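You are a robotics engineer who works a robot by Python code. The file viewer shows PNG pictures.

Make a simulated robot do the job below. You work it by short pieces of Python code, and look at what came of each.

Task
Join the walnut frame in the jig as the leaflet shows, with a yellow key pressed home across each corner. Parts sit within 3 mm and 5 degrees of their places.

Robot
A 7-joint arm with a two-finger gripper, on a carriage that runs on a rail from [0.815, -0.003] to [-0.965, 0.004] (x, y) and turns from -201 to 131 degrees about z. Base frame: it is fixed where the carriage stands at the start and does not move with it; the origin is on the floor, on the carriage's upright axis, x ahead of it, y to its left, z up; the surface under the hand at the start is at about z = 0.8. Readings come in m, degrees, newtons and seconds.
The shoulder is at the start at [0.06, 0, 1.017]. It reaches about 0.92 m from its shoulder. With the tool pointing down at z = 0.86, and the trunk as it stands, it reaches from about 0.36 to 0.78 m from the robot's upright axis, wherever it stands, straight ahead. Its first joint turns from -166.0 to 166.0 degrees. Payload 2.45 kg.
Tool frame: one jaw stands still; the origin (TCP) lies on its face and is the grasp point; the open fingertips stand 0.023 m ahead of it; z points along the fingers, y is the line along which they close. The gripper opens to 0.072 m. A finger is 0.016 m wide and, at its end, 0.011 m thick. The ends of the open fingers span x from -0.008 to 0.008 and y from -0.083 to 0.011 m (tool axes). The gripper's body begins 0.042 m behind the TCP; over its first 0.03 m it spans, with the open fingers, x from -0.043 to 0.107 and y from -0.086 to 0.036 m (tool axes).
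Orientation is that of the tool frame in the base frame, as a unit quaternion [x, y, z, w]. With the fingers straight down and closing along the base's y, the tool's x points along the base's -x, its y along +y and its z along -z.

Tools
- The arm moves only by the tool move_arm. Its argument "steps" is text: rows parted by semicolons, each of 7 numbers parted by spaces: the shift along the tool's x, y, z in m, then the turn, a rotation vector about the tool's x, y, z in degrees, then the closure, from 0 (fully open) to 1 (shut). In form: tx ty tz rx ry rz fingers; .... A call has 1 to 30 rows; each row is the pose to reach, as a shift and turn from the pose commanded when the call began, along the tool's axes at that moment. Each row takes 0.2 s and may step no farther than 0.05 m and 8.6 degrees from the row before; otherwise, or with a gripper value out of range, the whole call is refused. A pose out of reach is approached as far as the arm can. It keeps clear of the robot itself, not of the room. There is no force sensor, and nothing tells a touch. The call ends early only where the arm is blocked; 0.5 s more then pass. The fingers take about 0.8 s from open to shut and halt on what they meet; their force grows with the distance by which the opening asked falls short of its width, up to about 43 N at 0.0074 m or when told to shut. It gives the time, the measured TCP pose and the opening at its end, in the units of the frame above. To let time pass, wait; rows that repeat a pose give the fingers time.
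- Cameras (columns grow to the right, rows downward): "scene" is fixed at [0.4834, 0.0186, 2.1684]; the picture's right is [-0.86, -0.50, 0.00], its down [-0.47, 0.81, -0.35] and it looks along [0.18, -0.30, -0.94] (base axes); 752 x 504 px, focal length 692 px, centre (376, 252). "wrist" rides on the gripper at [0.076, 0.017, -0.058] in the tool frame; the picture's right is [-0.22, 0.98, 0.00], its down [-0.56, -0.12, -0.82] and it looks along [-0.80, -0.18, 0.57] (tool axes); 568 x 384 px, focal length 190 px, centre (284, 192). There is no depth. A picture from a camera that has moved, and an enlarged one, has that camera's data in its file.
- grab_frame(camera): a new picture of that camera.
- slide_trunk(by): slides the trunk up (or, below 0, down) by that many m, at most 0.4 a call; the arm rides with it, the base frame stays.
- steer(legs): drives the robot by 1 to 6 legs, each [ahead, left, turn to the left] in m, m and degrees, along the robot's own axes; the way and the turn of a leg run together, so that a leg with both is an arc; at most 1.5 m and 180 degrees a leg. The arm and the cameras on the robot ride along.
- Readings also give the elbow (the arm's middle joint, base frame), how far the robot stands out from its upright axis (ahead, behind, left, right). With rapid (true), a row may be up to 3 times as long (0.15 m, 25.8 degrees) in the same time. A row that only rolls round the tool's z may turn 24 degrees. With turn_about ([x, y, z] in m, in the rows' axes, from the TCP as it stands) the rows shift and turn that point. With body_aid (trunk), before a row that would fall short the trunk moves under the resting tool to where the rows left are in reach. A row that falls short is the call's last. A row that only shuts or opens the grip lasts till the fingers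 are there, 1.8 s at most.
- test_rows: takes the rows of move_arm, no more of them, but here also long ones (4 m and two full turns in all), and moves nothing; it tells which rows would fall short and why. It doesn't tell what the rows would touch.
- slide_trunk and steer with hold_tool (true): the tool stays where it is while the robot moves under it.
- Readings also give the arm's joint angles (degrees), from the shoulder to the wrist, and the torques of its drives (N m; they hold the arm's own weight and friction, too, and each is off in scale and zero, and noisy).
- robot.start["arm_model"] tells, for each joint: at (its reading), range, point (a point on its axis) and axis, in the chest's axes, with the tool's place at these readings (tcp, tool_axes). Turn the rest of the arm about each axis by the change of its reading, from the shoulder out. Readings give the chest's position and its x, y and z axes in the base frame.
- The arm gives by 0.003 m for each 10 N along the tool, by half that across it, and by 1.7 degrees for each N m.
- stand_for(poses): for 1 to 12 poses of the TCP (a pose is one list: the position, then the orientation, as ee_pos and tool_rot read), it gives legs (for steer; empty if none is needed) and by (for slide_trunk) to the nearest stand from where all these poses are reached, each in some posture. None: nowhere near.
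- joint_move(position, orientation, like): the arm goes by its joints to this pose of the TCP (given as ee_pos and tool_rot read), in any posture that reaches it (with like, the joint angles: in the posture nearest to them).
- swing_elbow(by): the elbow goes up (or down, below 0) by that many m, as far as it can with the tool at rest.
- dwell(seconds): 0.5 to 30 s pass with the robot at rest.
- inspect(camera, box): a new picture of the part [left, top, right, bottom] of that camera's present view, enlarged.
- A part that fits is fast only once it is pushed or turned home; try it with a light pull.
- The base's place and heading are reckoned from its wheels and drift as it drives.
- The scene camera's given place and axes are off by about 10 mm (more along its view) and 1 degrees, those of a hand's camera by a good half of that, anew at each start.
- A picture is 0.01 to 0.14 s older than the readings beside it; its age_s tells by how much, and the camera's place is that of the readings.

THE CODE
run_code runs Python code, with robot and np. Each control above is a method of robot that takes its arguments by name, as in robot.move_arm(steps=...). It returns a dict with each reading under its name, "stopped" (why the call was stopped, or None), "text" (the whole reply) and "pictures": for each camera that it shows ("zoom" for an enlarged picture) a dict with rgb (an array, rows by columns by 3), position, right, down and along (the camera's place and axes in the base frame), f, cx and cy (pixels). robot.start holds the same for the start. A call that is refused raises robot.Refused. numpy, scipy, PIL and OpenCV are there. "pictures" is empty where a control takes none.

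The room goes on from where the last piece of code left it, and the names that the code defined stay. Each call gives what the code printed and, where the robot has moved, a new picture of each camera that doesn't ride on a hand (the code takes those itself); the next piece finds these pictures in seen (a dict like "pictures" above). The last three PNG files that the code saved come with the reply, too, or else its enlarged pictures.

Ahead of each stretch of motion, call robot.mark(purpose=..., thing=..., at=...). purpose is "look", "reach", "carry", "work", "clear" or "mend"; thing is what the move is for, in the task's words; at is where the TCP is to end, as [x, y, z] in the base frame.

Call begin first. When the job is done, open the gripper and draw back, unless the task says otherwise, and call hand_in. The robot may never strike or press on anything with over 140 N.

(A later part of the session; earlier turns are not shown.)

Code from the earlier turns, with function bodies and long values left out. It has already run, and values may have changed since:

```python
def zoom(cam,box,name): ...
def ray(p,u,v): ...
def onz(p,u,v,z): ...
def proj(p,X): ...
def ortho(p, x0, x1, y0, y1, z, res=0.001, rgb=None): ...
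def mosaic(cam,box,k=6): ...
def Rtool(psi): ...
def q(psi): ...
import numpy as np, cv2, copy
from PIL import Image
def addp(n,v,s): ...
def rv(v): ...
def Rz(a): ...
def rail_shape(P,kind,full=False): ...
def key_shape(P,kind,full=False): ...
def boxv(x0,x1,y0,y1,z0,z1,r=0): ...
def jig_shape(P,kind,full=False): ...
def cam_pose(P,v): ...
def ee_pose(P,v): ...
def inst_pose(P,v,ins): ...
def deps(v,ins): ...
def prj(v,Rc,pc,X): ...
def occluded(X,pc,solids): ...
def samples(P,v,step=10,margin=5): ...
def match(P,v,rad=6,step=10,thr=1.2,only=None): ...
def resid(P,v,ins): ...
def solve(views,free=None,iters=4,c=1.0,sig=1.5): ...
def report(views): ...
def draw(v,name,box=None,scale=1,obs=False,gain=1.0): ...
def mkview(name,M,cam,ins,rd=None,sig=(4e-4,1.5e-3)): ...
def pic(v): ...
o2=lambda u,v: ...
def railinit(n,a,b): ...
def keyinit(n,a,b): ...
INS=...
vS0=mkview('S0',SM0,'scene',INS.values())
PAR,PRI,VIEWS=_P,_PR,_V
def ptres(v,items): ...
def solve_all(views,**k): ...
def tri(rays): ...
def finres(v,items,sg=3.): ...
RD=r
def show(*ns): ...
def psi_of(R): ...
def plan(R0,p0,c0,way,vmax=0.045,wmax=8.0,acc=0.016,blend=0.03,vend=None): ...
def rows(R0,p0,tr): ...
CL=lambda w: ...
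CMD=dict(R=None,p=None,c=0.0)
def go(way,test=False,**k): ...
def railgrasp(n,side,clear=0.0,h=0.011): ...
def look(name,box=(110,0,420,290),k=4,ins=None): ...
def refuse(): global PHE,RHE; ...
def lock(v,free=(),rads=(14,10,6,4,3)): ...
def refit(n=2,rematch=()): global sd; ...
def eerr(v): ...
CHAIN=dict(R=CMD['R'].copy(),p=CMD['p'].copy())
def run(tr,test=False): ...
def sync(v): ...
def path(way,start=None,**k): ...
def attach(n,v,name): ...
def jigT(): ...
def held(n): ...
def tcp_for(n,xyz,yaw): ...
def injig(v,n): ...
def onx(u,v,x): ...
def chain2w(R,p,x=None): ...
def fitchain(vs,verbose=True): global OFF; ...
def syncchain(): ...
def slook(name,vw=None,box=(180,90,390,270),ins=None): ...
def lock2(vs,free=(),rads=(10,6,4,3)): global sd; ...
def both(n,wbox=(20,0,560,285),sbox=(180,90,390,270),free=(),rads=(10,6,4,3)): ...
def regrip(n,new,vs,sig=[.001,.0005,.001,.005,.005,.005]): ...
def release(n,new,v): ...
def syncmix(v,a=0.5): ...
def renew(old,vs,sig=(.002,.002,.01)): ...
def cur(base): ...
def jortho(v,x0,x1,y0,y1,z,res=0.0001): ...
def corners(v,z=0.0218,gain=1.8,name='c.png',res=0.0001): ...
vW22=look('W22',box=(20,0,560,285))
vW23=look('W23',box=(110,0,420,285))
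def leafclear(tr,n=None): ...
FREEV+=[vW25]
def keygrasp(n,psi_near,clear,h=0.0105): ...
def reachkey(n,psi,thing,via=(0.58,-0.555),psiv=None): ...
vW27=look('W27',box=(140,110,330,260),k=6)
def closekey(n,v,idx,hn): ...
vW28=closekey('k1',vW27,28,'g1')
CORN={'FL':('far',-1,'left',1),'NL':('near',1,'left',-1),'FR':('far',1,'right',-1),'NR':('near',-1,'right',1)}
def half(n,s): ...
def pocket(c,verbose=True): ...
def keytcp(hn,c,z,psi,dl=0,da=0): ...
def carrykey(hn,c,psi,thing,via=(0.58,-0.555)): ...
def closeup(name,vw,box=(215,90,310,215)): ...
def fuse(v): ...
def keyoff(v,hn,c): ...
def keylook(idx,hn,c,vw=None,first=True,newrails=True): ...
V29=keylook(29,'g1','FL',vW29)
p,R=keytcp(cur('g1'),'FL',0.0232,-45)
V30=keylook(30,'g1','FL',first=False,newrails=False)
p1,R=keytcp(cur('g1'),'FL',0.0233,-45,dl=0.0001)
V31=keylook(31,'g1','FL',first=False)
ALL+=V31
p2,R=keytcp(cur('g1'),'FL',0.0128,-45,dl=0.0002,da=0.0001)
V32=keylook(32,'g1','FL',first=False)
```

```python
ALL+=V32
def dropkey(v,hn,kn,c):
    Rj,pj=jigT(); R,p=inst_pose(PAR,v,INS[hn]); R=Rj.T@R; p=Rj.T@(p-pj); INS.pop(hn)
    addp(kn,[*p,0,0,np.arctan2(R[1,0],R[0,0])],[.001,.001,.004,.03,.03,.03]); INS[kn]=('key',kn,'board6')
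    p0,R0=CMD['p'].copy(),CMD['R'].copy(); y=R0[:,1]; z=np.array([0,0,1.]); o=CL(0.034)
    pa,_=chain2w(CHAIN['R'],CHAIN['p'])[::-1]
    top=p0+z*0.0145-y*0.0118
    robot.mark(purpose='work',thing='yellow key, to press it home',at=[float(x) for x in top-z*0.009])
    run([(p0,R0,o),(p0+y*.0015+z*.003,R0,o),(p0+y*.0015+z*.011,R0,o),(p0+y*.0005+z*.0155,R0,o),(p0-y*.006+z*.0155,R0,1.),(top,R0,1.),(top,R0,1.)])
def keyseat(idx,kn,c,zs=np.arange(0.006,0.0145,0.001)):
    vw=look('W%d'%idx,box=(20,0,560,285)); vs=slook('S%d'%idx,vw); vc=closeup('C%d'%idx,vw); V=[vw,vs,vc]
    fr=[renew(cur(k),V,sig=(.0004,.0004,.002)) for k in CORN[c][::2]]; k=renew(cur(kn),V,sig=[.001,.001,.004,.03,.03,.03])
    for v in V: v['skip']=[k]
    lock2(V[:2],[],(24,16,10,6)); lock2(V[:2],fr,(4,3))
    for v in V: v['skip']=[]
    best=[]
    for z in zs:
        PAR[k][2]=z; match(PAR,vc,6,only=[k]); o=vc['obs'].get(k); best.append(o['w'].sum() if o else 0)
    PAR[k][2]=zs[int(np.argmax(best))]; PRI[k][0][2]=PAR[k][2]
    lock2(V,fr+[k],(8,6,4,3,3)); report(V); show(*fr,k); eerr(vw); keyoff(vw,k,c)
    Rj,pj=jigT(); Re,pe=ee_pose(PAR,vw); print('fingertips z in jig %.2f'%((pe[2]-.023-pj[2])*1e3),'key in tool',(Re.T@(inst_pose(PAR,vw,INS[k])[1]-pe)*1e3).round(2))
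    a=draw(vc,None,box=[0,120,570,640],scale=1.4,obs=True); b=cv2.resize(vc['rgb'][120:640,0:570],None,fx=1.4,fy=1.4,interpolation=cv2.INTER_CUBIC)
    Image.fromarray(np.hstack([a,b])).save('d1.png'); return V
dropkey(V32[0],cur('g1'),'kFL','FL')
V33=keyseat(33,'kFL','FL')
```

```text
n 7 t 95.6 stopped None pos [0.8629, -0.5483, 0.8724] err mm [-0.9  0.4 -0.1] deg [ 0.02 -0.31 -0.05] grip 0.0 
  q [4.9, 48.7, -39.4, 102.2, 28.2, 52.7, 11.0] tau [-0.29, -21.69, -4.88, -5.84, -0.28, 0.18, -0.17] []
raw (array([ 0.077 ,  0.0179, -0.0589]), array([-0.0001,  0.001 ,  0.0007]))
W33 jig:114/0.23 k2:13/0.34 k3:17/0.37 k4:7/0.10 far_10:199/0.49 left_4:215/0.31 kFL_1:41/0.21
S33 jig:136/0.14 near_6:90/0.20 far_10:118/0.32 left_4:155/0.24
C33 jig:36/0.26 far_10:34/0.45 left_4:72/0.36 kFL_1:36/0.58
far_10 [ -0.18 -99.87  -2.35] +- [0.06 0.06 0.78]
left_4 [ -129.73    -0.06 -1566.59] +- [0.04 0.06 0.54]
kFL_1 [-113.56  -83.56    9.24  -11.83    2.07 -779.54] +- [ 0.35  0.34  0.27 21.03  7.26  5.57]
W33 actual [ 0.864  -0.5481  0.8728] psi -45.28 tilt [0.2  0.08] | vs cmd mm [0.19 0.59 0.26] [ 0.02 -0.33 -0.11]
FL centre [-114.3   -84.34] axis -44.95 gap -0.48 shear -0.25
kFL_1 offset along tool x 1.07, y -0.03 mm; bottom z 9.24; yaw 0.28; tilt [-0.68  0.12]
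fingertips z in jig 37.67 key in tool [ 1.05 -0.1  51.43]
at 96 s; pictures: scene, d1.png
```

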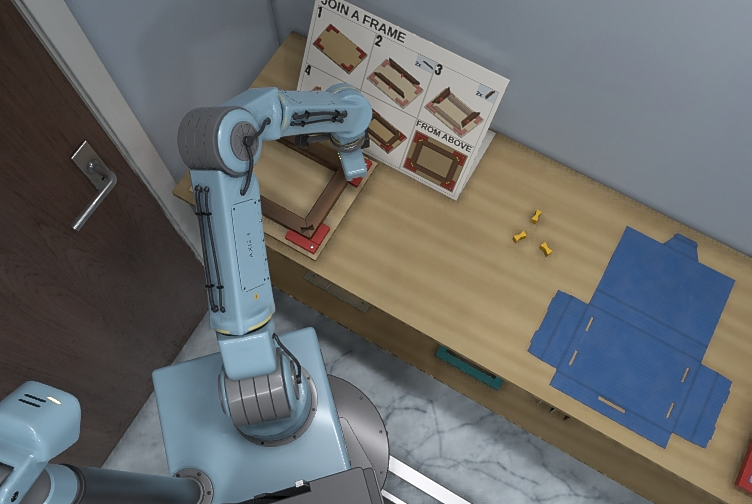

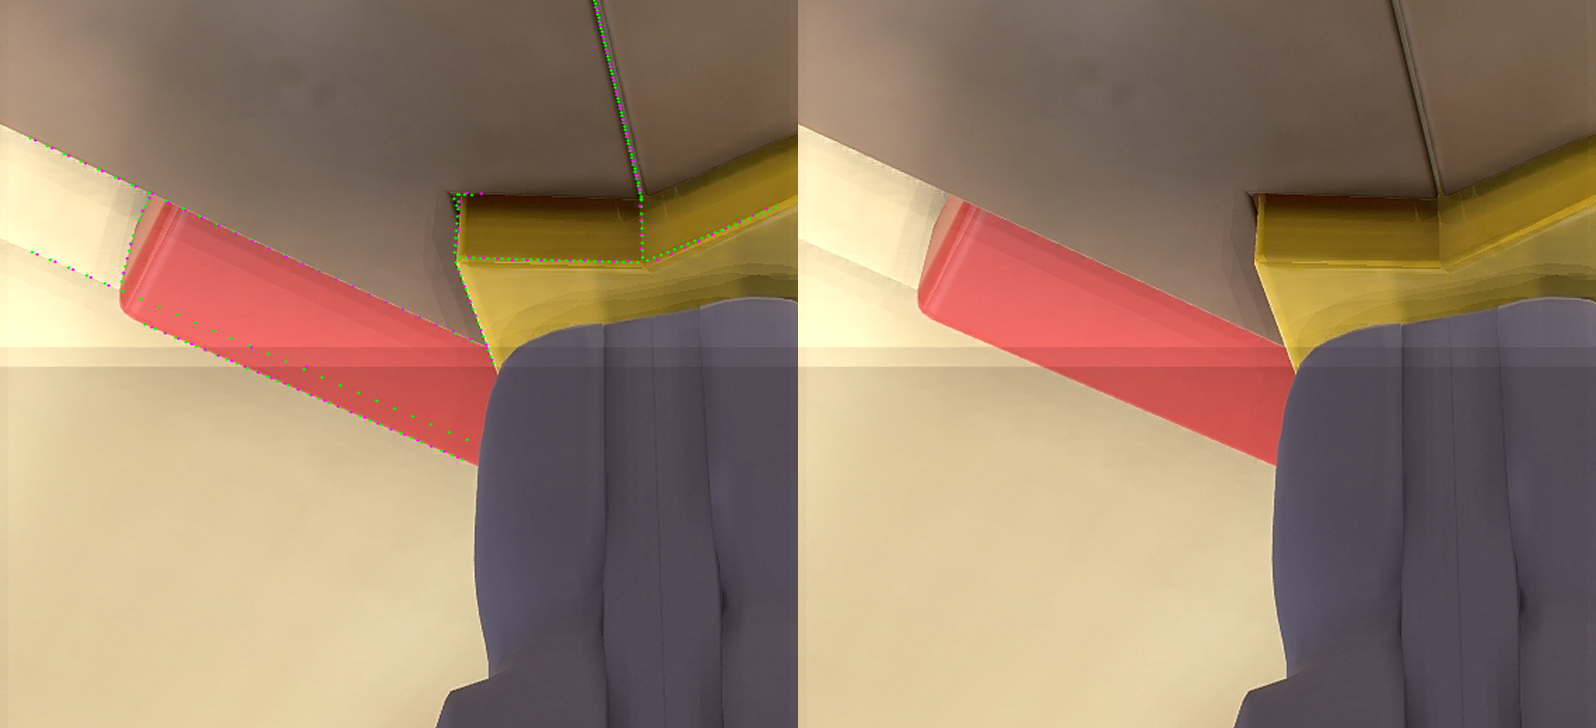

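```python
_closeup=closeup
CBOX=[(215,90,310,215)]
def closeup(name,vw): return _closeup(name,vw,CBOX[0])
tau0=np.array(RD['joint torques'])
p0,R0=CMD['p'].copy(),CMD['R'].copy(); z=np.array([0,0,1.])
robot.mark(purpose='work',thing='first yellow key, to press it home',at=[float(x) for x in p0-z*0.0095])
run([(p0-z*d,R0,1.) for d in(0.003,0.007,0.010,0.013,0.016,0.0185,0.019,0.019)])
print('dtau',np.array(RD['joint torques'])-tau0)
CBOX[0]=(245,90,340,215)
V34=keyseat(34,'kFL','FL',zs=np.arange(0.006,0.011,0.0005))
```

```text
n 8 t 97.3 stopped None pos [0.8633, -0.5489, 0.8646] err mm [-0.5 -0.2 11.1] deg [-0.16 -0.76 -0.01] grip 0.0 
  q [5.7, 49.6, -38.4, 102.1, 29.7, 51.4, 10.5] tau [1.22, -10.95, -2.49, -1.04, -0.58, -0.44, -0.11] []
dtau [ 1.51 10.74  2.39  4.8  -0.3  -0.62  0.06]
raw (array([ 0.0758,  0.0189, -0.0562]), array([-0.0013, -0.0016, -0.0004]))
W34 jig:108/0.11 k2:6/0.29 k3:13/0.25 k4:1/0.03 far_11:214/0.39 left_5:216/0.45 kFL_2:15/0.10
S34 jig:136/0.15 near_6:87/0.20 far_11:109/0.36 left_5:152/0.14
C34 jig:26/0.09 far_11:80/0.75 left_5:79/0.36 kFL_2:29/0.12
far_11 [ -0.2  -99.86  -2.69] +- [0.06 0.06 0.69]
left_5 [ -129.81    -0.11 -1566.77] +- [0.04 0.06 0.53]
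kFL_2 [-113.44  -83.99    9.12  -11.62   -4.06 -789.55] +- [ 0.3   0.29  0.22 19.92  6.08  6.14]
W34 actual [ 0.8643 -0.549   0.8634] psi -45.25 tilt [-0.08 -0.26] | vs cmd mm [ 0.48 -0.33  9.88] [-0.26 -0.67 -0.08]
FL centre [-114.35  -84.34] axis -44.96 gap -0.51 shear -0.12
kFL_2 offset along tool x 0.89, y 0.39 mm; bottom z 9.12; yaw -0.27; tilt [-0.67 -0.23]
fingertips z in jig 28.30 key in tool [ 1.25 -0.92 42.17]
at 97 s; pictures: scene, d1.png
```

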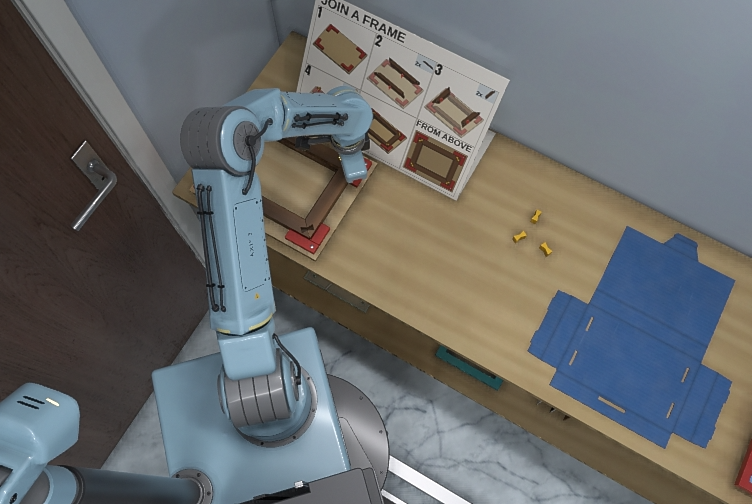

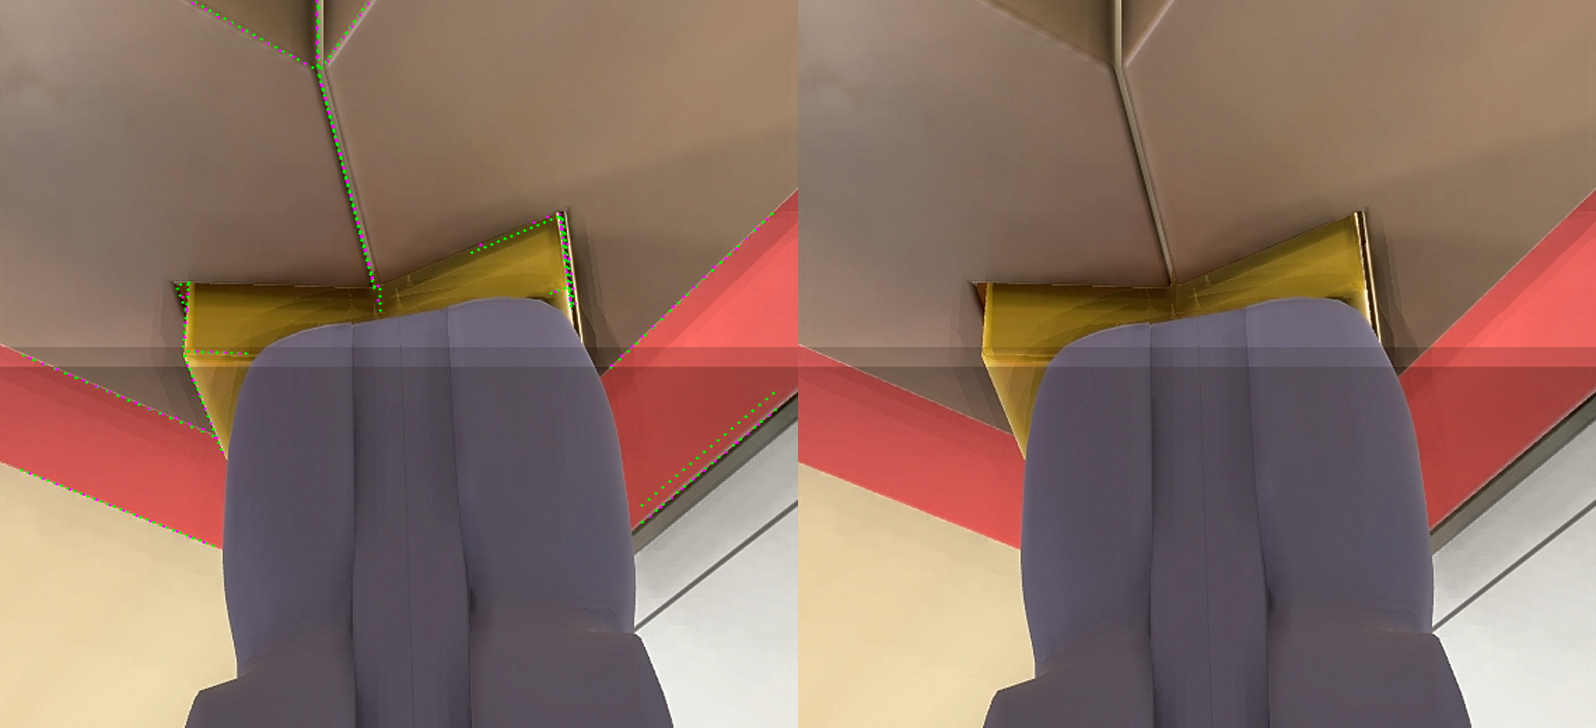

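```python
run([(p0-z*d,R0,1.) for d in(0.022,0.025,0.025)])
print('dtau',np.array(RD['joint torques'])-tau0)
V35=keyseat(35,'kFL','FL',zs=np.arange(0.006,0.011,0.0005))
```

```text
n 3 t 98.0 stopped None pos [0.8631, -0.5489, 0.8645] err mm [-0.7 -0.2 17. ] deg [-0.46 -0.64 -0.16] grip 0.0 
  q [5.7, 49.7, -38.4, 102.0, 29.9, 51.2, 10.6] tau [0.85, -4.94, 0.33, 1.39, -0.47, -0.45, -0.17] []
dtau [ 1.14 16.75  5.21  7.23 -0.19 -0.63  0.  ]
raw (array([ 0.0757,  0.0189, -0.0563]), array([-0.0013,  0.0016, -0.0022]))
W35 jig:107/0.11 k2:6/0.41 k3:13/0.30 k4:1/0.19 far_12:209/0.33 left_6:218/0.41 kFL_3:12/0.28
S35 jig:136/0.14 near_6:87/0.16 far_12:109/0.36 left_6:153/0.16
C35 jig:27/0.10 far_12:71/0.79 left_6:79/0.44 kFL_3:24/0.33
far_12 [ -0.22 -99.87  -2.55] +- [0.06 0.06 0.71]
left_6 [ -129.87    -0.2  -1567.26] +- [0.04 0.06 0.54]
kFL_3 [-113.1   -83.63    9.97   -2.17   13.76 -776.49] +- [ 0.45  0.3   0.34 24.36 15.75 17.72]
W35 actual [ 0.8642 -0.549   0.8633] psi -45.30 tilt [-0.24 -0.26] | vs cmd mm [ 0.36 -0.36 15.76] [-0.43 -0.67 -0.13]
FL centre [-114.41  -84.41] axis -44.97 gap -0.50 shear -0.02
kFL_3 offset along tool x 1.48, y 0.37 mm; bottom z 9.97; yaw 0.48; tilt [-0.12  0.79]
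fingertips z in jig 28.18 key in tool [ 1.94 -0.96 41.2 ]
at 98 s; pictures: scene, d1.png
```

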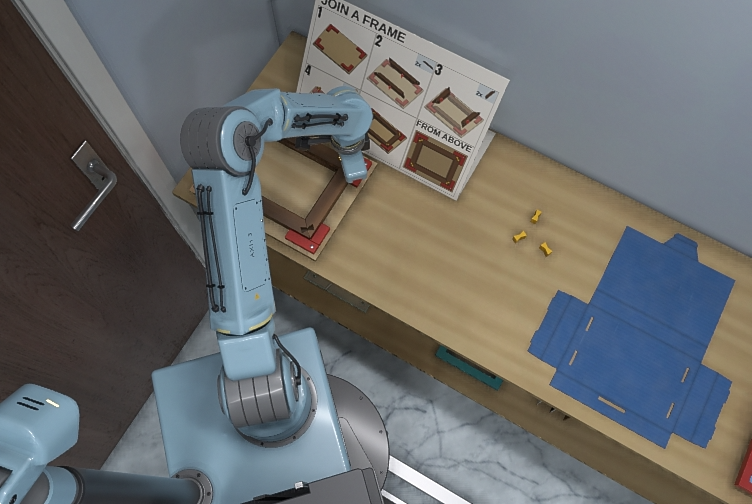

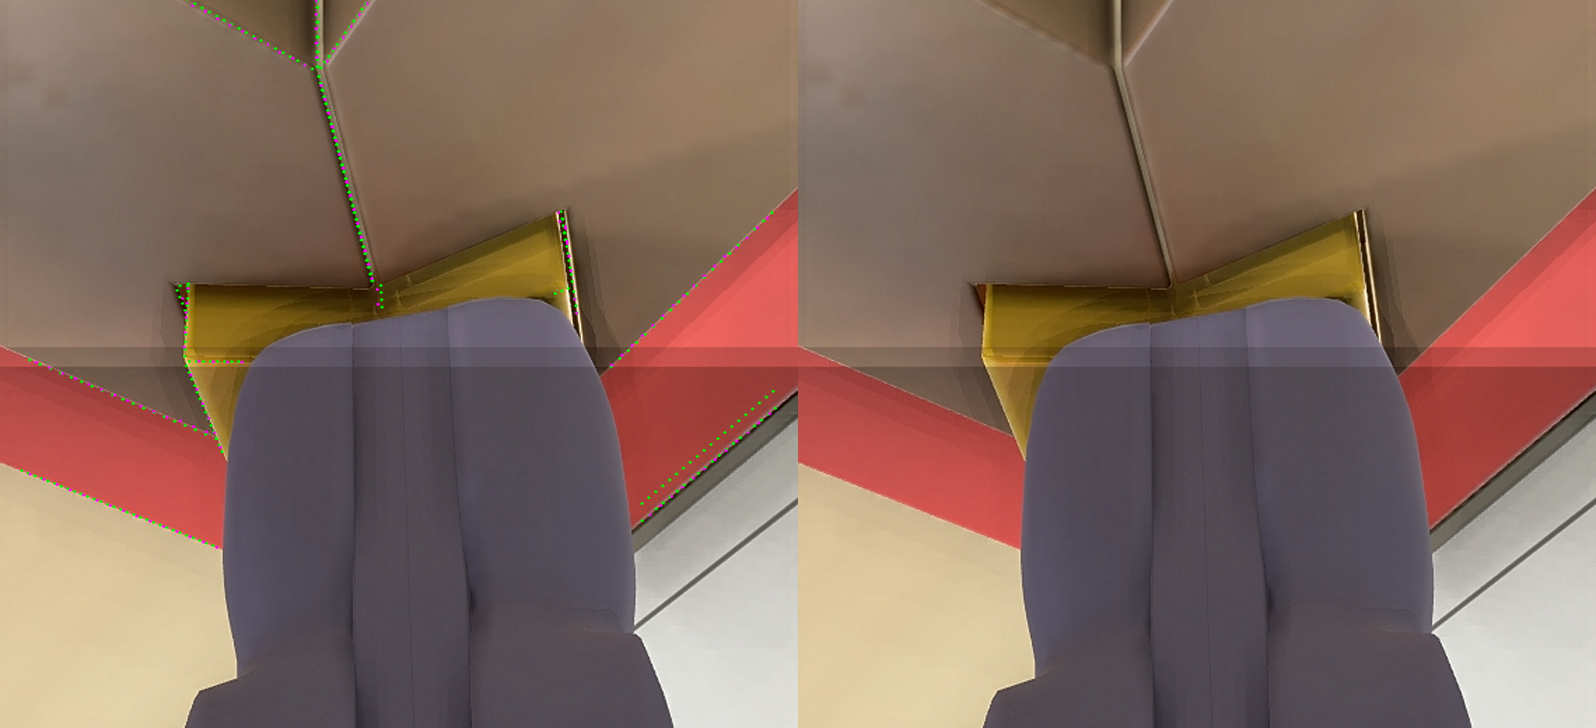

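```python
op=0.040
def liftoff(thing,d_now):
    p0,R0=CMD['p'].copy(),CMD['R'].copy(); z=np.array([0,0,1.]); o=CL(op)
    robot.mark(purpose='clear',thing=thing,at=[float(x) for x in p0+z*(d_now+0.016)])
    run([(p0+z*d_now*.45,R0,1.),(p0+z*(d_now+0.002),R0,1.),(p0+z*(d_now+0.016),R0,o)])
k=cur('kFL'); cen,a,_=pocket('FL'); PAR[k][:5]=[cen[0]+.0003,cen[1]+.0003,0.0084,0,0]
liftoff('first yellow key',0.016); fitchain(FREEV,False); syncchain()
reachkey('k4',-27,'second yellow key',via=(0.58,-0.555))
vW36=look('W36',box=(140,110,430,260),k=6); lock(vW36,rads=(30,20,14,10,6,4,3)); report([vW36]); eerr(vW36)
vS36=slook('S36'); ns=[renew(cur(k),[vS36]) for k in('near','far','right','left')]
for rad in(4,3): match(PAR,vS36,rad); sd=solve([vS36],free=ns)
report([vS36]); show(*ns)
for c in CORN: pocket(c)
draw(vW36,'d1.png',box=[0,0,1740,900],gain=1.5,scale=.6); corners(vS36)
```

```text
FL centre [-114.41  -84.41] axis -44.97 gap -0.50 shear -0.02
n 3 t 99.2 stopped None pos [0.8631, -0.5471, 0.8793] err mm [-0.7  1.6 -0.2] deg [-0.04 -0.46 -0.05] grip 0.0401 
  q [4.0, 48.4, -40.9, 102.2, 28.4, 54.0, 10.2] tau [-0.53, -20.76, -4.86, -6.45, -0.18, 0.05, -0.16] []
[ 0.4262 -0.6004  0.8336] -26.4696331650529
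[0.065 0.069 0.069 0.067 0.066 0.065 0.063 0.183 0.176 1.    1.    1.    1.    1.    1.    1.    1.   ]
n 17 t 103.0 stopped None pos [0.4259, -0.5994, 0.8326] err mm [-0.3  1.  -1. ] deg [ 0.12 -0.19 -0.09] grip 0.0401 
  q [59.2, 61.7, -30.2, 72.8, 16.0, 63.4, -40.5] tau [-0.54, -26.33, -4.02, -7.08, -0.11, -0.1, -0.14] []
raw (array([ 0.0749,  0.0173, -0.0594]), array([-0.0001, -0.0011,  0.0004]))
W36 k2:105/0.84 k3:54/0.29 k4:132/0.79
W36 actual [ 0.4273 -0.6     0.8333] psi -26.65 tilt [ 0.08 -0.16] | vs cmd mm [ 1.09  0.39 -0.25] [ 0.08 -0.16 -0.18]
S36 jig:350/0.14 near_7:182/0.14 right_2:222/0.26 far_13:227/0.12 left_7:187/0.18 kFL_3:13/0.55
near_7 [    0.09   100.17 -3141.81] +- [0.14 0.05 0.68]
far_13 [  0.42 -99.98  -2.81] +- [0.19 0.04 0.68]
right_2 [ 129.93   -0.2  1570.75] +- [0.05 0.13 1.  ]
left_7 [ -129.88     0.11 -1567.96] +- [0.05 0.14 0.96]
FL centre [-114.12  -84.3 ] axis -45.00 gap 0.28 shear 0.22
NL centre [-114.55   84.72] axis 45.08 gap 0.52 shear -0.13
FR centre [114.73 -84.79] axis -135.08 gap 0.03 shear 0.44
NR centre [114.55  84.52] axis 134.99 gap 0.47 shear -0.34
at 103 s; pictures: scene, d1.png, c.png
```

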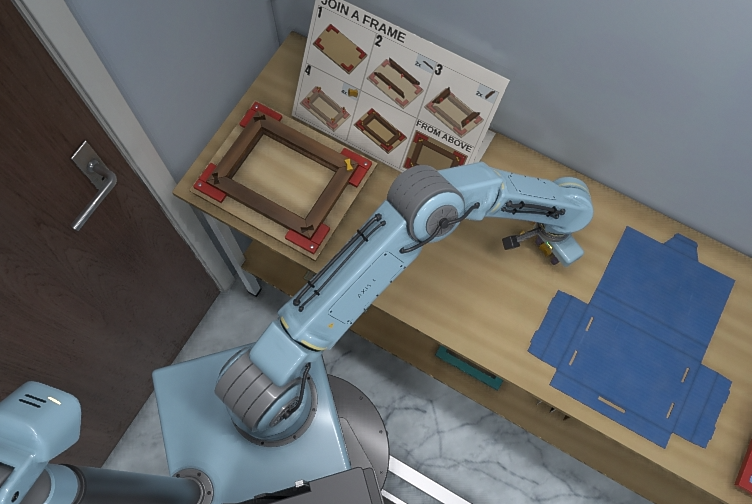

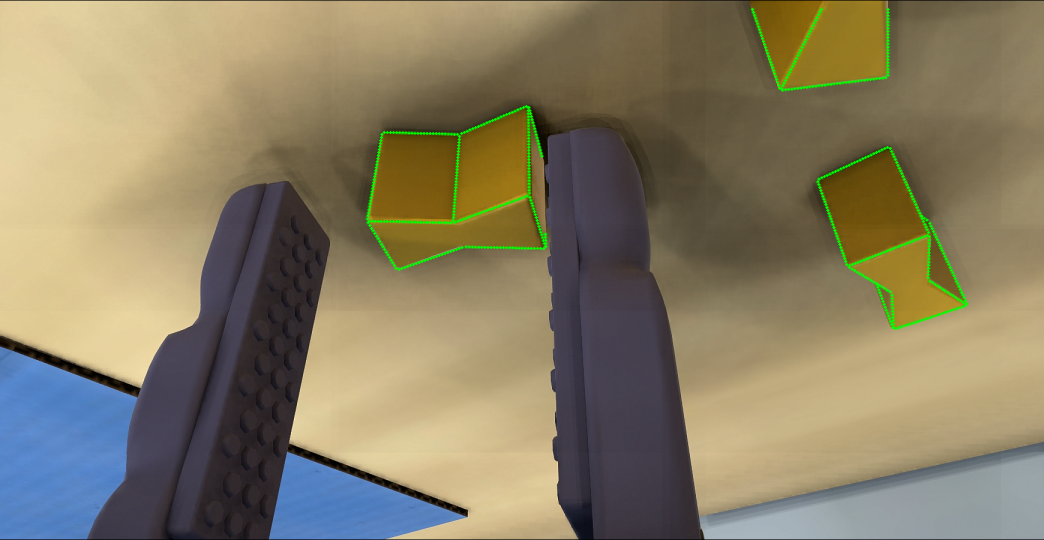

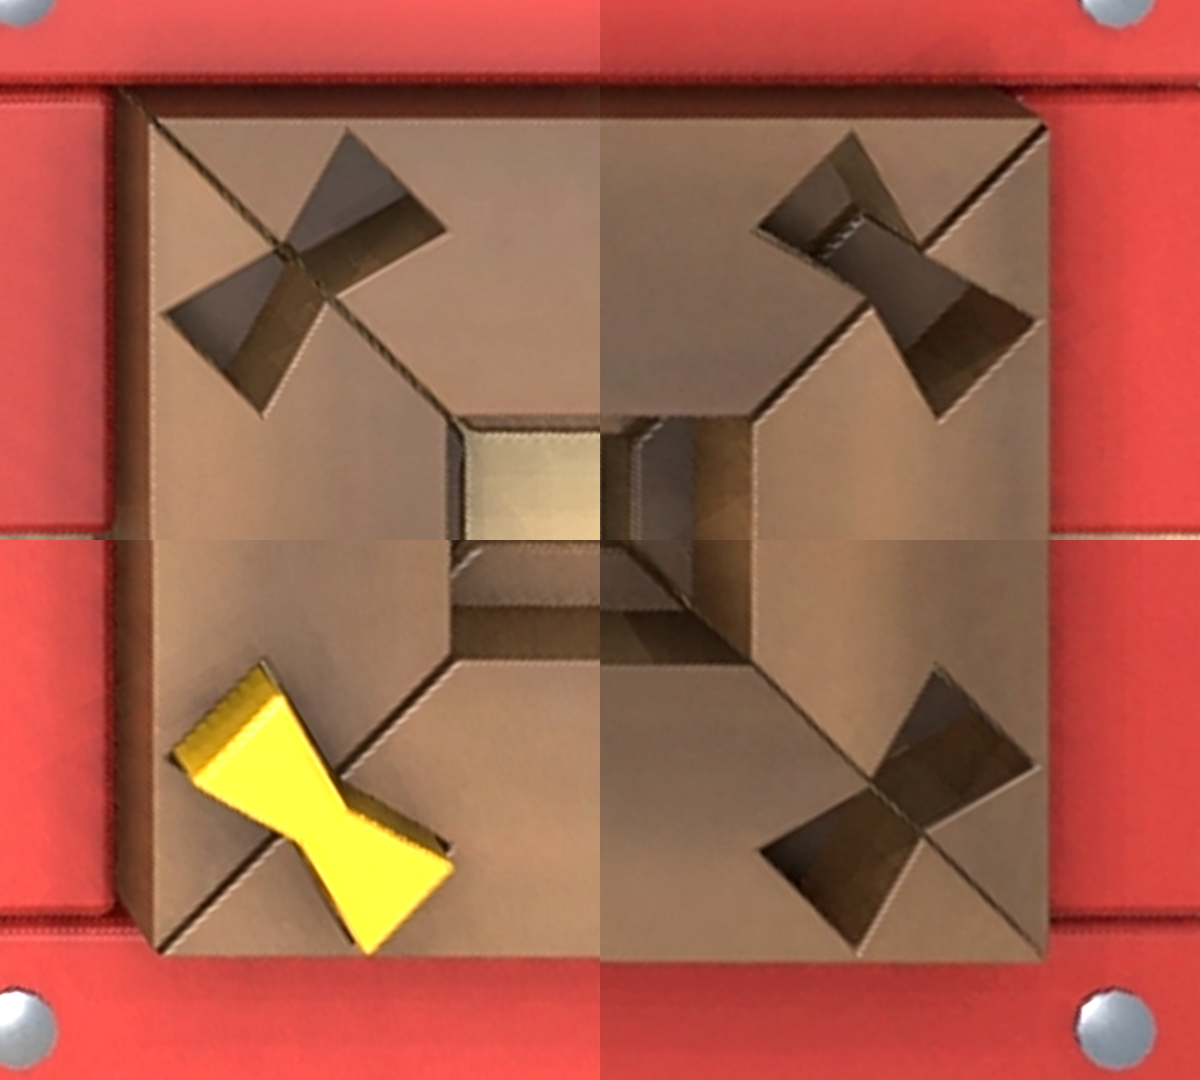

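```python
M=mosaic('scene',[150,200,300,330],k=6); Pw=dict(pic(vS0),f=M['f'],cx=M['cx'],cy=M['cy'],rgb=M['rgb'])
im=np.clip(M['rgb']*1.6,0,255).astype('u1').copy()
for x in(1.16,1.20,1.24,1.28):
    for y in np.arange(-0.6,0.0,0.05):
        u=proj(Pw,[x,y,0.])[0]; cv2.circle(im,(int(u[0]),int(u[1])),2,(255,0,0),-1)
        if abs(y+0.25)<1e-6: cv2.putText(im,'%.2f'%x,(int(u[0]),int(u[1])),0,.5,(255,255,0),1)
Image.fromarray(im).save('d1.png')
```

```text
at 103 s; pictures: d1.png
```

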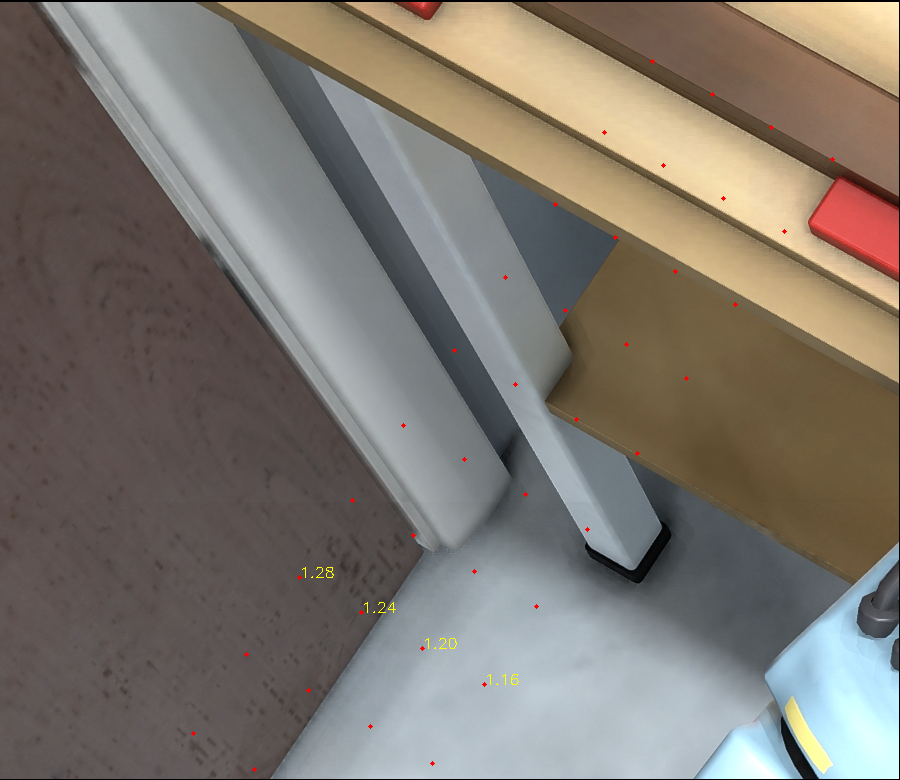

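```python
ALL+=[vW36,vS36]
sd=solve([vS0,vW22,vW23,vW27,vW28,vW36],free=['k2','k3','k4','ee_W36'],c=.75); eerr(vW36); show('k2','k3','k4')
vW37=closekey('k4',vW36,37,'g4')
```

```text
W36 actual [ 0.4273 -0.6001  0.8333] psi -26.63 tilt [ 0.07 -0.19] | vs cmd mm [ 1.06  0.32 -0.33] [ 0.07 -0.19 -0.16]
k2 [ 462.92 -651.54 1579.94] +- [0.06 0.04 2.09]
k3 [ 473.3  -591.68 1038.94] +- [0.04 0.03 2.94]
k4 [ 413.68 -594.11 -462.15] +- [0.08 0.03 2.58]
key in tool [ -0.87 -14.91  33.13]
n 2 t 103.9 stopped None pos [0.4243, -0.6009, 0.8346] err mm [-1.1 -1.   1. ] deg [-0.24  0.39 -0.18] grip 0.0235 
  q [59.1, 61.6, -30.3, 73.0, 16.2, 62.9, -40.3] tau [-0.57, -26.18, -4.01, -6.55, -0.14, 0.02, -0.14] []
raw (array([ 0.0754,  0.0179, -0.0582]), array([-0.0007,  0.0008, -0.0012]))
W37 g4:112/0.29
W37 actual [ 0.4249 -0.6008  0.8345] psi -26.62 tilt [-0.23  0.36] | vs cmd mm [-0.51 -0.86  0.93] [-0.23  0.36 -0.14]
[ -0.2074 -11.9802  34.022   -9.335   -3.6018  13.7657]
at 104 s; pictures: scene, d1.png
```

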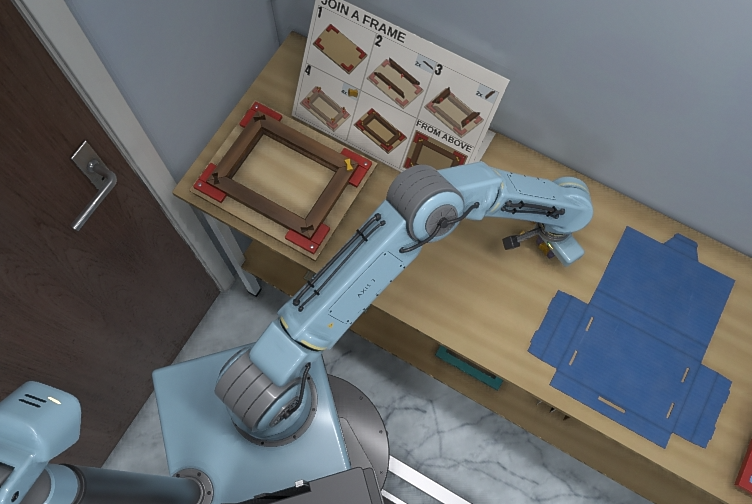

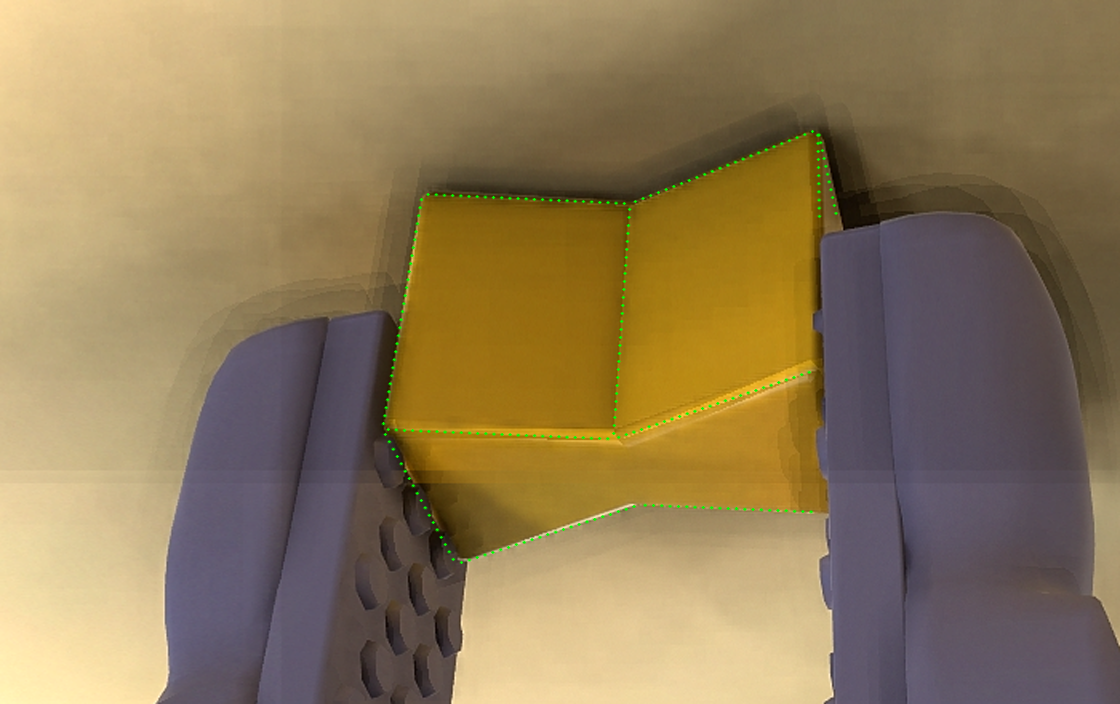

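```python
def carrykey(hn,c,psi,thing,via=(0.58,-0.555)):
    fitchain(FREEV,False); syncchain()
    pf,R=keytcp(hn,c,0.0135,psi); p,_=keytcp(hn,c,0.0270,psi); print(p,psi_of(R)); zc=PAR['zt'][0]+0.034+0.018+0.034
    pv=np.array([*via,zc]); L1=np.linalg.norm(pv[:2]-CMD['p'][:2]); L2=np.linalg.norm(pv[:2]-p[:2]); a0=psi_of(CMD['R']); a1=psi_of(R)
    way=[(np.array([*CMD['p'][:2],zc-0.01]),CMD['R'],1.),(pv,Rtool(a0+(a1-a0)*L1/(L1+L2)),1.),(np.array([*p[:2],zc]),R,1.),(p,R,1.)]
    tr=path(way,blend=[0.018,0.06,0.012],vmax=0.04,wmax=8.3,acc=0.009,vend=0.0045); lc=leafclear(tr,hn); print(lc); assert lc.min()>0.012
    t=robot.test_rows(steps=rows(CMD['R'],CMD['p'],tr))['text']; print(len(tr),t); assert t.startswith('every row')
    robot.mark(purpose='carry',thing=thing,at=[float(x) for x in pf]); run(tr)
carrykey('g4','NR',135,'second yellow key')
CBOX[0]=(215,90,310,215)
V38=keylook(38,'g4','NR')
draw(V38[0],'d2.png',box=[0,0,2160,1140],gain=1.6,scale=.6)
```

```text
[ 1.0845 -0.3712  0.873 ] 135.58809035036944
[1.    1.    1.    1.    1.    1.    1.    0.08  0.076 0.064 0.069 0.076 0.085 0.095 0.108 0.121 0.133 0.144 0.145 0.146 0.148 0.151 0.155 0.159 0.163 0.163
 0.159 0.158]
28 every row is in reach
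n 28 t 109.8 stopped None pos [1.0848, -0.3707, 0.874] err mm [0.3 0.5 1. ] deg [-0.07 -0.14 -0.05] grip 0.0235 
  q [3.5, 38.0, 6.9, 111.5, -17.8, 35.1, -89.3] tau [-0.4, -20.76, 0.5, -5.99, -0.16, -0.28, -0.19] []
raw (array([ 0.0747,  0.0166, -0.0585]), array([ 0.0008, -0.0007,  0.0001]))
W38 jig:97/0.11 near_8:219/0.46 right_3:233/0.37 g4_1:59/0.34
S38 jig:266/0.12 kFL_3:13/0.60 near_8:140/0.21 far_13:227/0.12 right_3:102/0.21 left_7:187/0.18
C38 jig:18/0.33 near_8:75/0.31 right_3:99/0.45 g4_1:95/0.42
near_8 [    0.09   100.2  -3141.42] +- [0.07 0.04 0.47]
right_3 [ 129.97   -0.13 1569.87] +- [0.05 0.06 0.57]
g4_1 [  0.23 -11.81  33.84 -12.87   5.67  12.96] +- [0.12 0.06 0.14 3.73 3.01 3.74]
W38 actual [ 1.0843 -0.3706  0.8741] psi 135.55 tilt [-0.53 -0.41] | vs cmd mm [-0.11  0.62  1.08] [-0.   -0.18 -0.03]
NR centre [114.61  84.59] axis 134.98 gap 0.54 shear -0.26
g4_1 offset along tool x 0.11, y 0.60 mm; bottom z 28.29; yaw 0.02; tilt [ 0.41 -0.07]
at 110 s; pictures: scene, d1.png, d2.png
```

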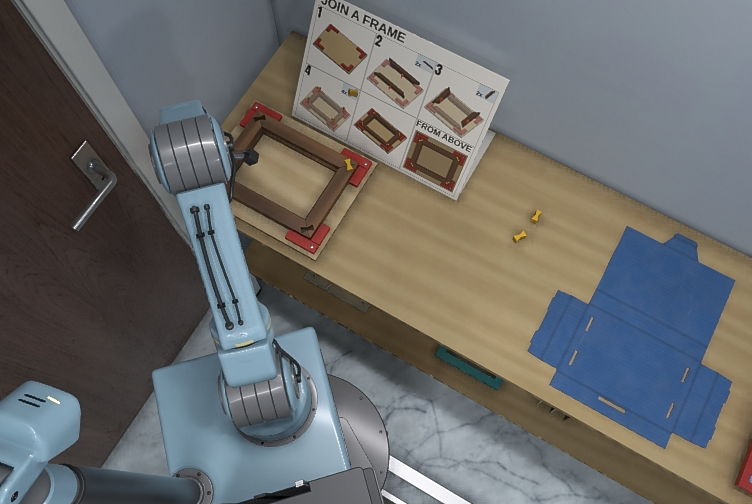

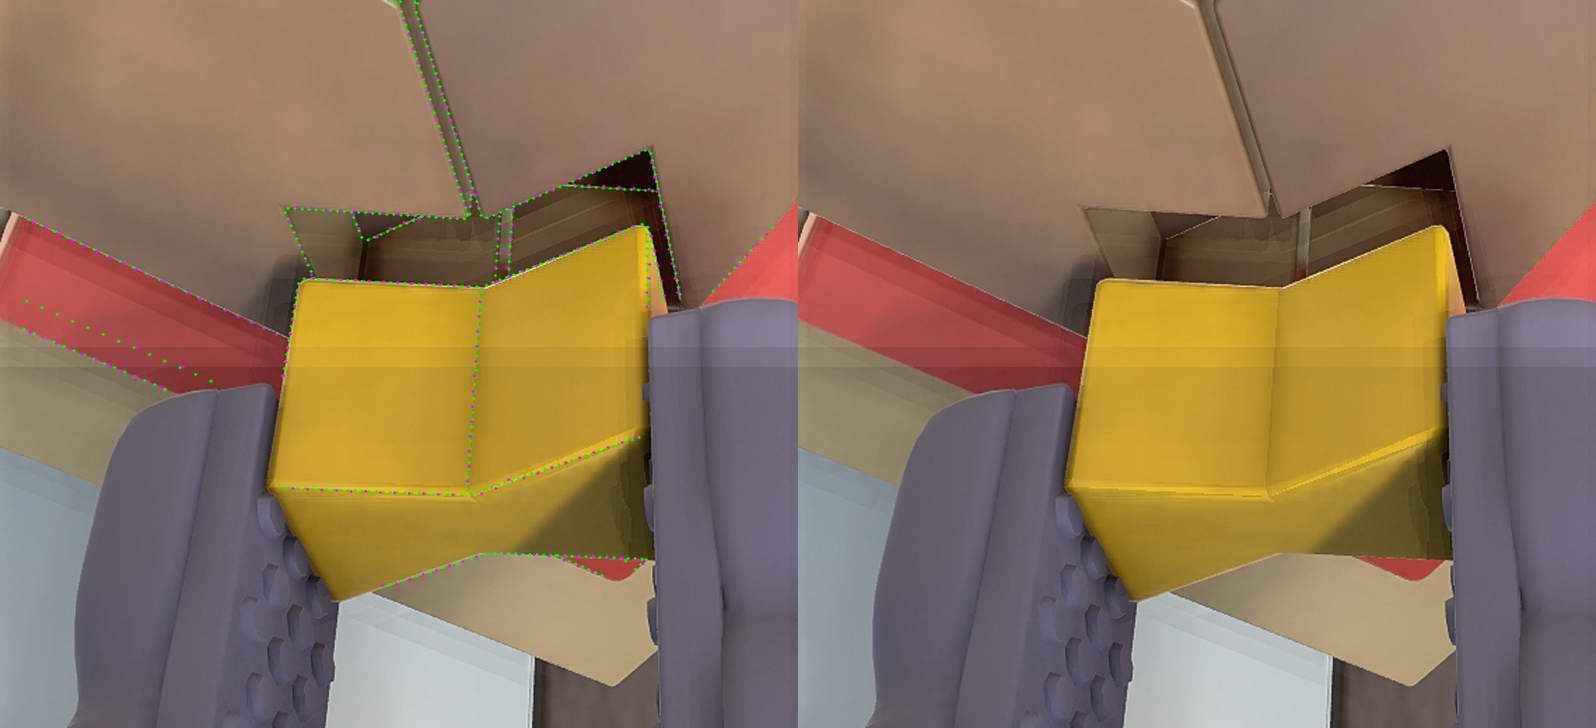

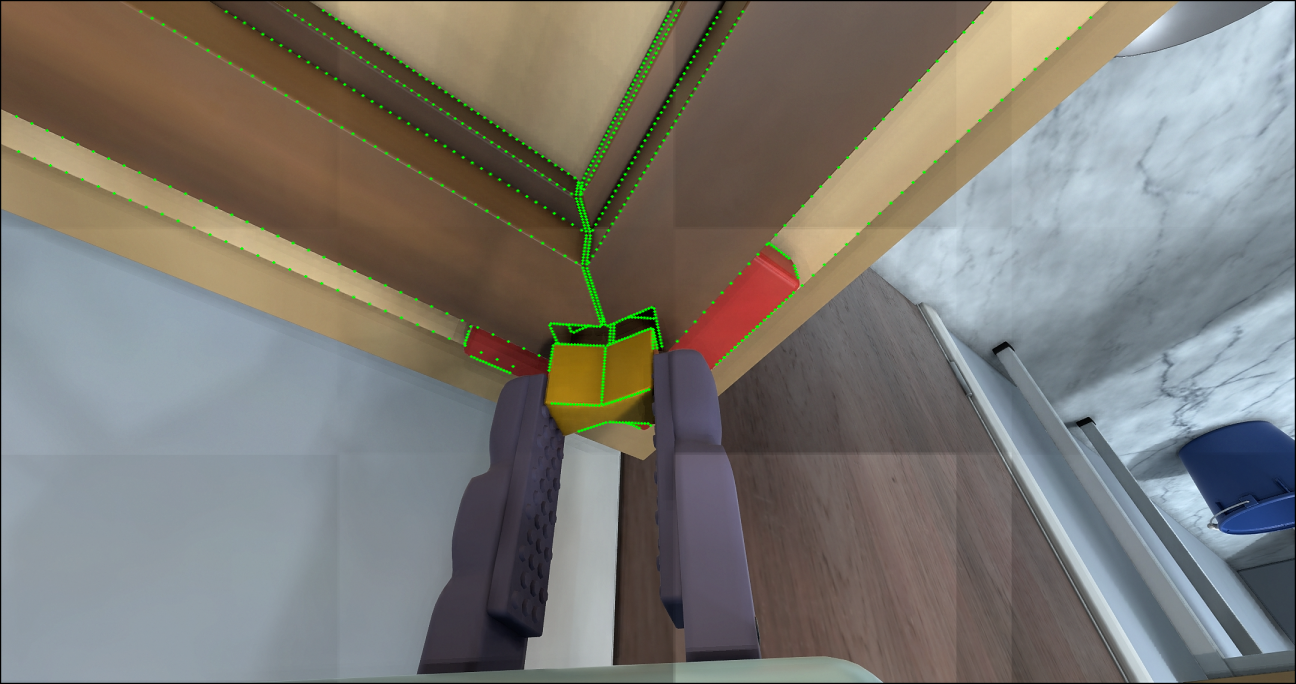

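```python
ALL+=V38; FREEV.append(V38[0]); fitchain(FREEV,False); syncmix(V38[0],0.6)
p,R=keytcp(cur('g4'),'NR',0.0232,135,dl=0.0003)
run(path([(p,R,1.)],vmax=0.0018,acc=0.0015,vend=0.0008))
V39=keylook(39,'g4','NR',first=False,newrails=False)
```

```text
n 5 t 111.1 stopped None pos [1.0835, -0.3722, 0.8678] err mm [-0.9 -0.9 -1.2] deg [-0.08 -0.15  0.01] grip 0.0235 
  q [4.1, 38.7, 7.2, 111.6, -17.4, 34.0, -89.4] tau [-0.2, -21.82, 1.19, -5.7, 0.03, -0.23, -0.2] []
raw (array([ 0.0756,  0.0158, -0.0586]), array([-0.0021,  0.0006,  0.0005]))
W39 jig:98/0.18 near_8:209/0.44 right_3:222/0.37 g4_2:60/0.21
S39 jig:265/0.12 kFL_3:13/0.61 far_13:227/0.12 left_7:187/0.18 near_8:138/0.32 right_3:102/0.24
C39 jig:17/0.14 near_8:61/0.33 right_3:99/0.40 g4_2:96/0.47
g4_2 [  0.   -11.89  33.86 -10.93  -1.54  11.73] +- [0.12 0.07 0.14 3.55 3.02 3.63]
W39 actual [ 1.0839 -0.372   0.8678] psi 135.36 tilt [-0.46 -0.9 ] | vs cmd mm [-0.55 -0.73 -1.21] [-0.16 -0.15 -0.16]
NR centre [114.61  84.59] axis 134.98 gap 0.54 shear -0.26
g4_2 offset along tool x 1.01, y -0.33 mm; bottom z 22.02; yaw -0.09; tilt [-0.4   0.33]
at 111 s; pictures: scene, d1.png
```

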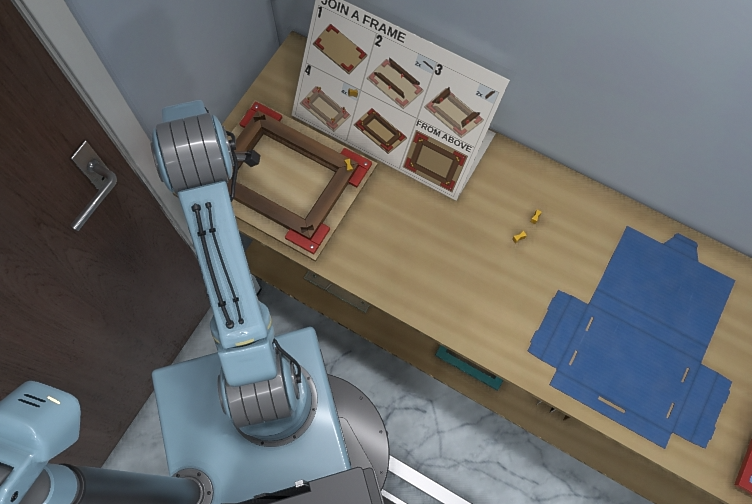

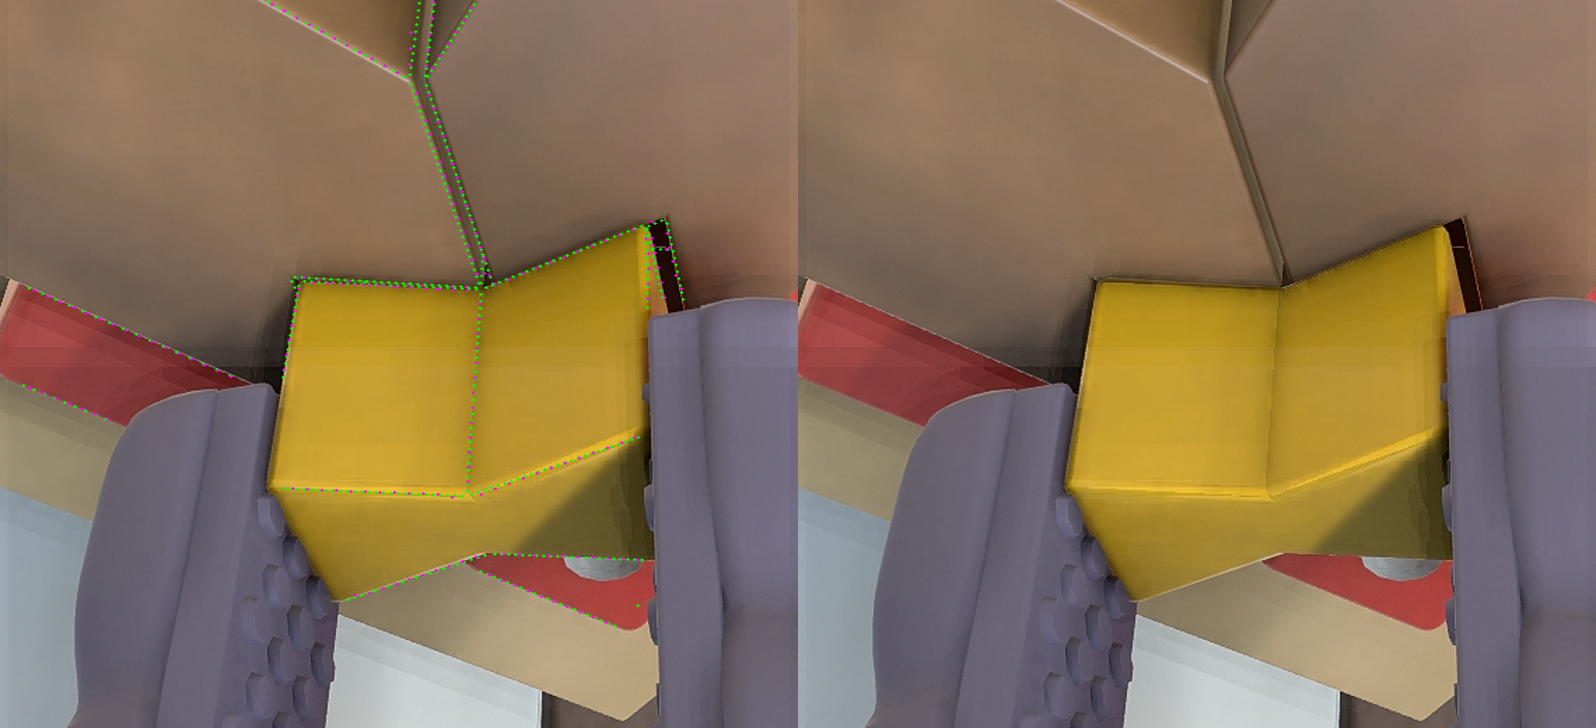

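```python
ALL+=V39; syncmix(V39[0],0.85)
p1,R=keytcp(cur('g4'),'NR',0.0224,135,dl=0.0002); p2,_=keytcp(cur('g4'),'NR',0.0185,135,dl=0.0002)
run([(p1,R,1.)]+path([(p2,R,1.)],start=(p1,R,1.),vmax=0.0015,acc=0.0012))
V40=keylook(40,'g4','NR',first=False)
```

```text
n 5 t 112.4 stopped None pos [1.0858, -0.3718, 0.8648] err mm [ 1.3 -0.6  0.5] deg [-0.15 -0.14  0.08] grip 0.0235 
  q [3.4, 39.1, 6.7, 111.4, -17.7, 33.9, -88.7] tau [-1.15, -20.61, 1.08, -5.53, -0.04, -0.16, -0.17] []
raw (array([ 0.0745,  0.017 , -0.0584]), array([-0.0019,  0.    ,  0.0001]))
W40 jig:97/0.11 near_9:217/0.25 right_4:225/0.42 g4_3:47/0.34
S40 jig:264/0.12 kFL_3:13/0.59 far_13:227/0.12 left_7:187/0.17 near_9:142/0.29 right_4:107/0.22
C40 jig:16/0.39 near_9:74/0.56 right_4:102/0.26 g4_3:64/0.31
near_9 [   -0.24   100.02 -3142.19] +- [0.07 0.04 0.48]
right_4 [ 129.99   -0.05 1569.54] +- [0.05 0.06 0.57]
g4_3 [  0.13 -11.81  33.77 -12.72  -0.94  11.38] +- [0.16 0.07 0.15 3.84 4.18 3.86]
W40 actual [ 1.0851 -0.3715  0.8648] psi 135.48 tilt [-0.57 -0.44] | vs cmd mm [ 0.54 -0.3   0.42] [-0.06 -0.06  0.02]
NR centre [114.46  84.5 ] axis 134.95 gap 0.57 shear 0.27
g4_3 offset along tool x -0.00, y -0.61 mm; bottom z 19.02; yaw 0.07; tilt [ 0.04 -0.02]
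at 112 s; pictures: scene, d1.png
```

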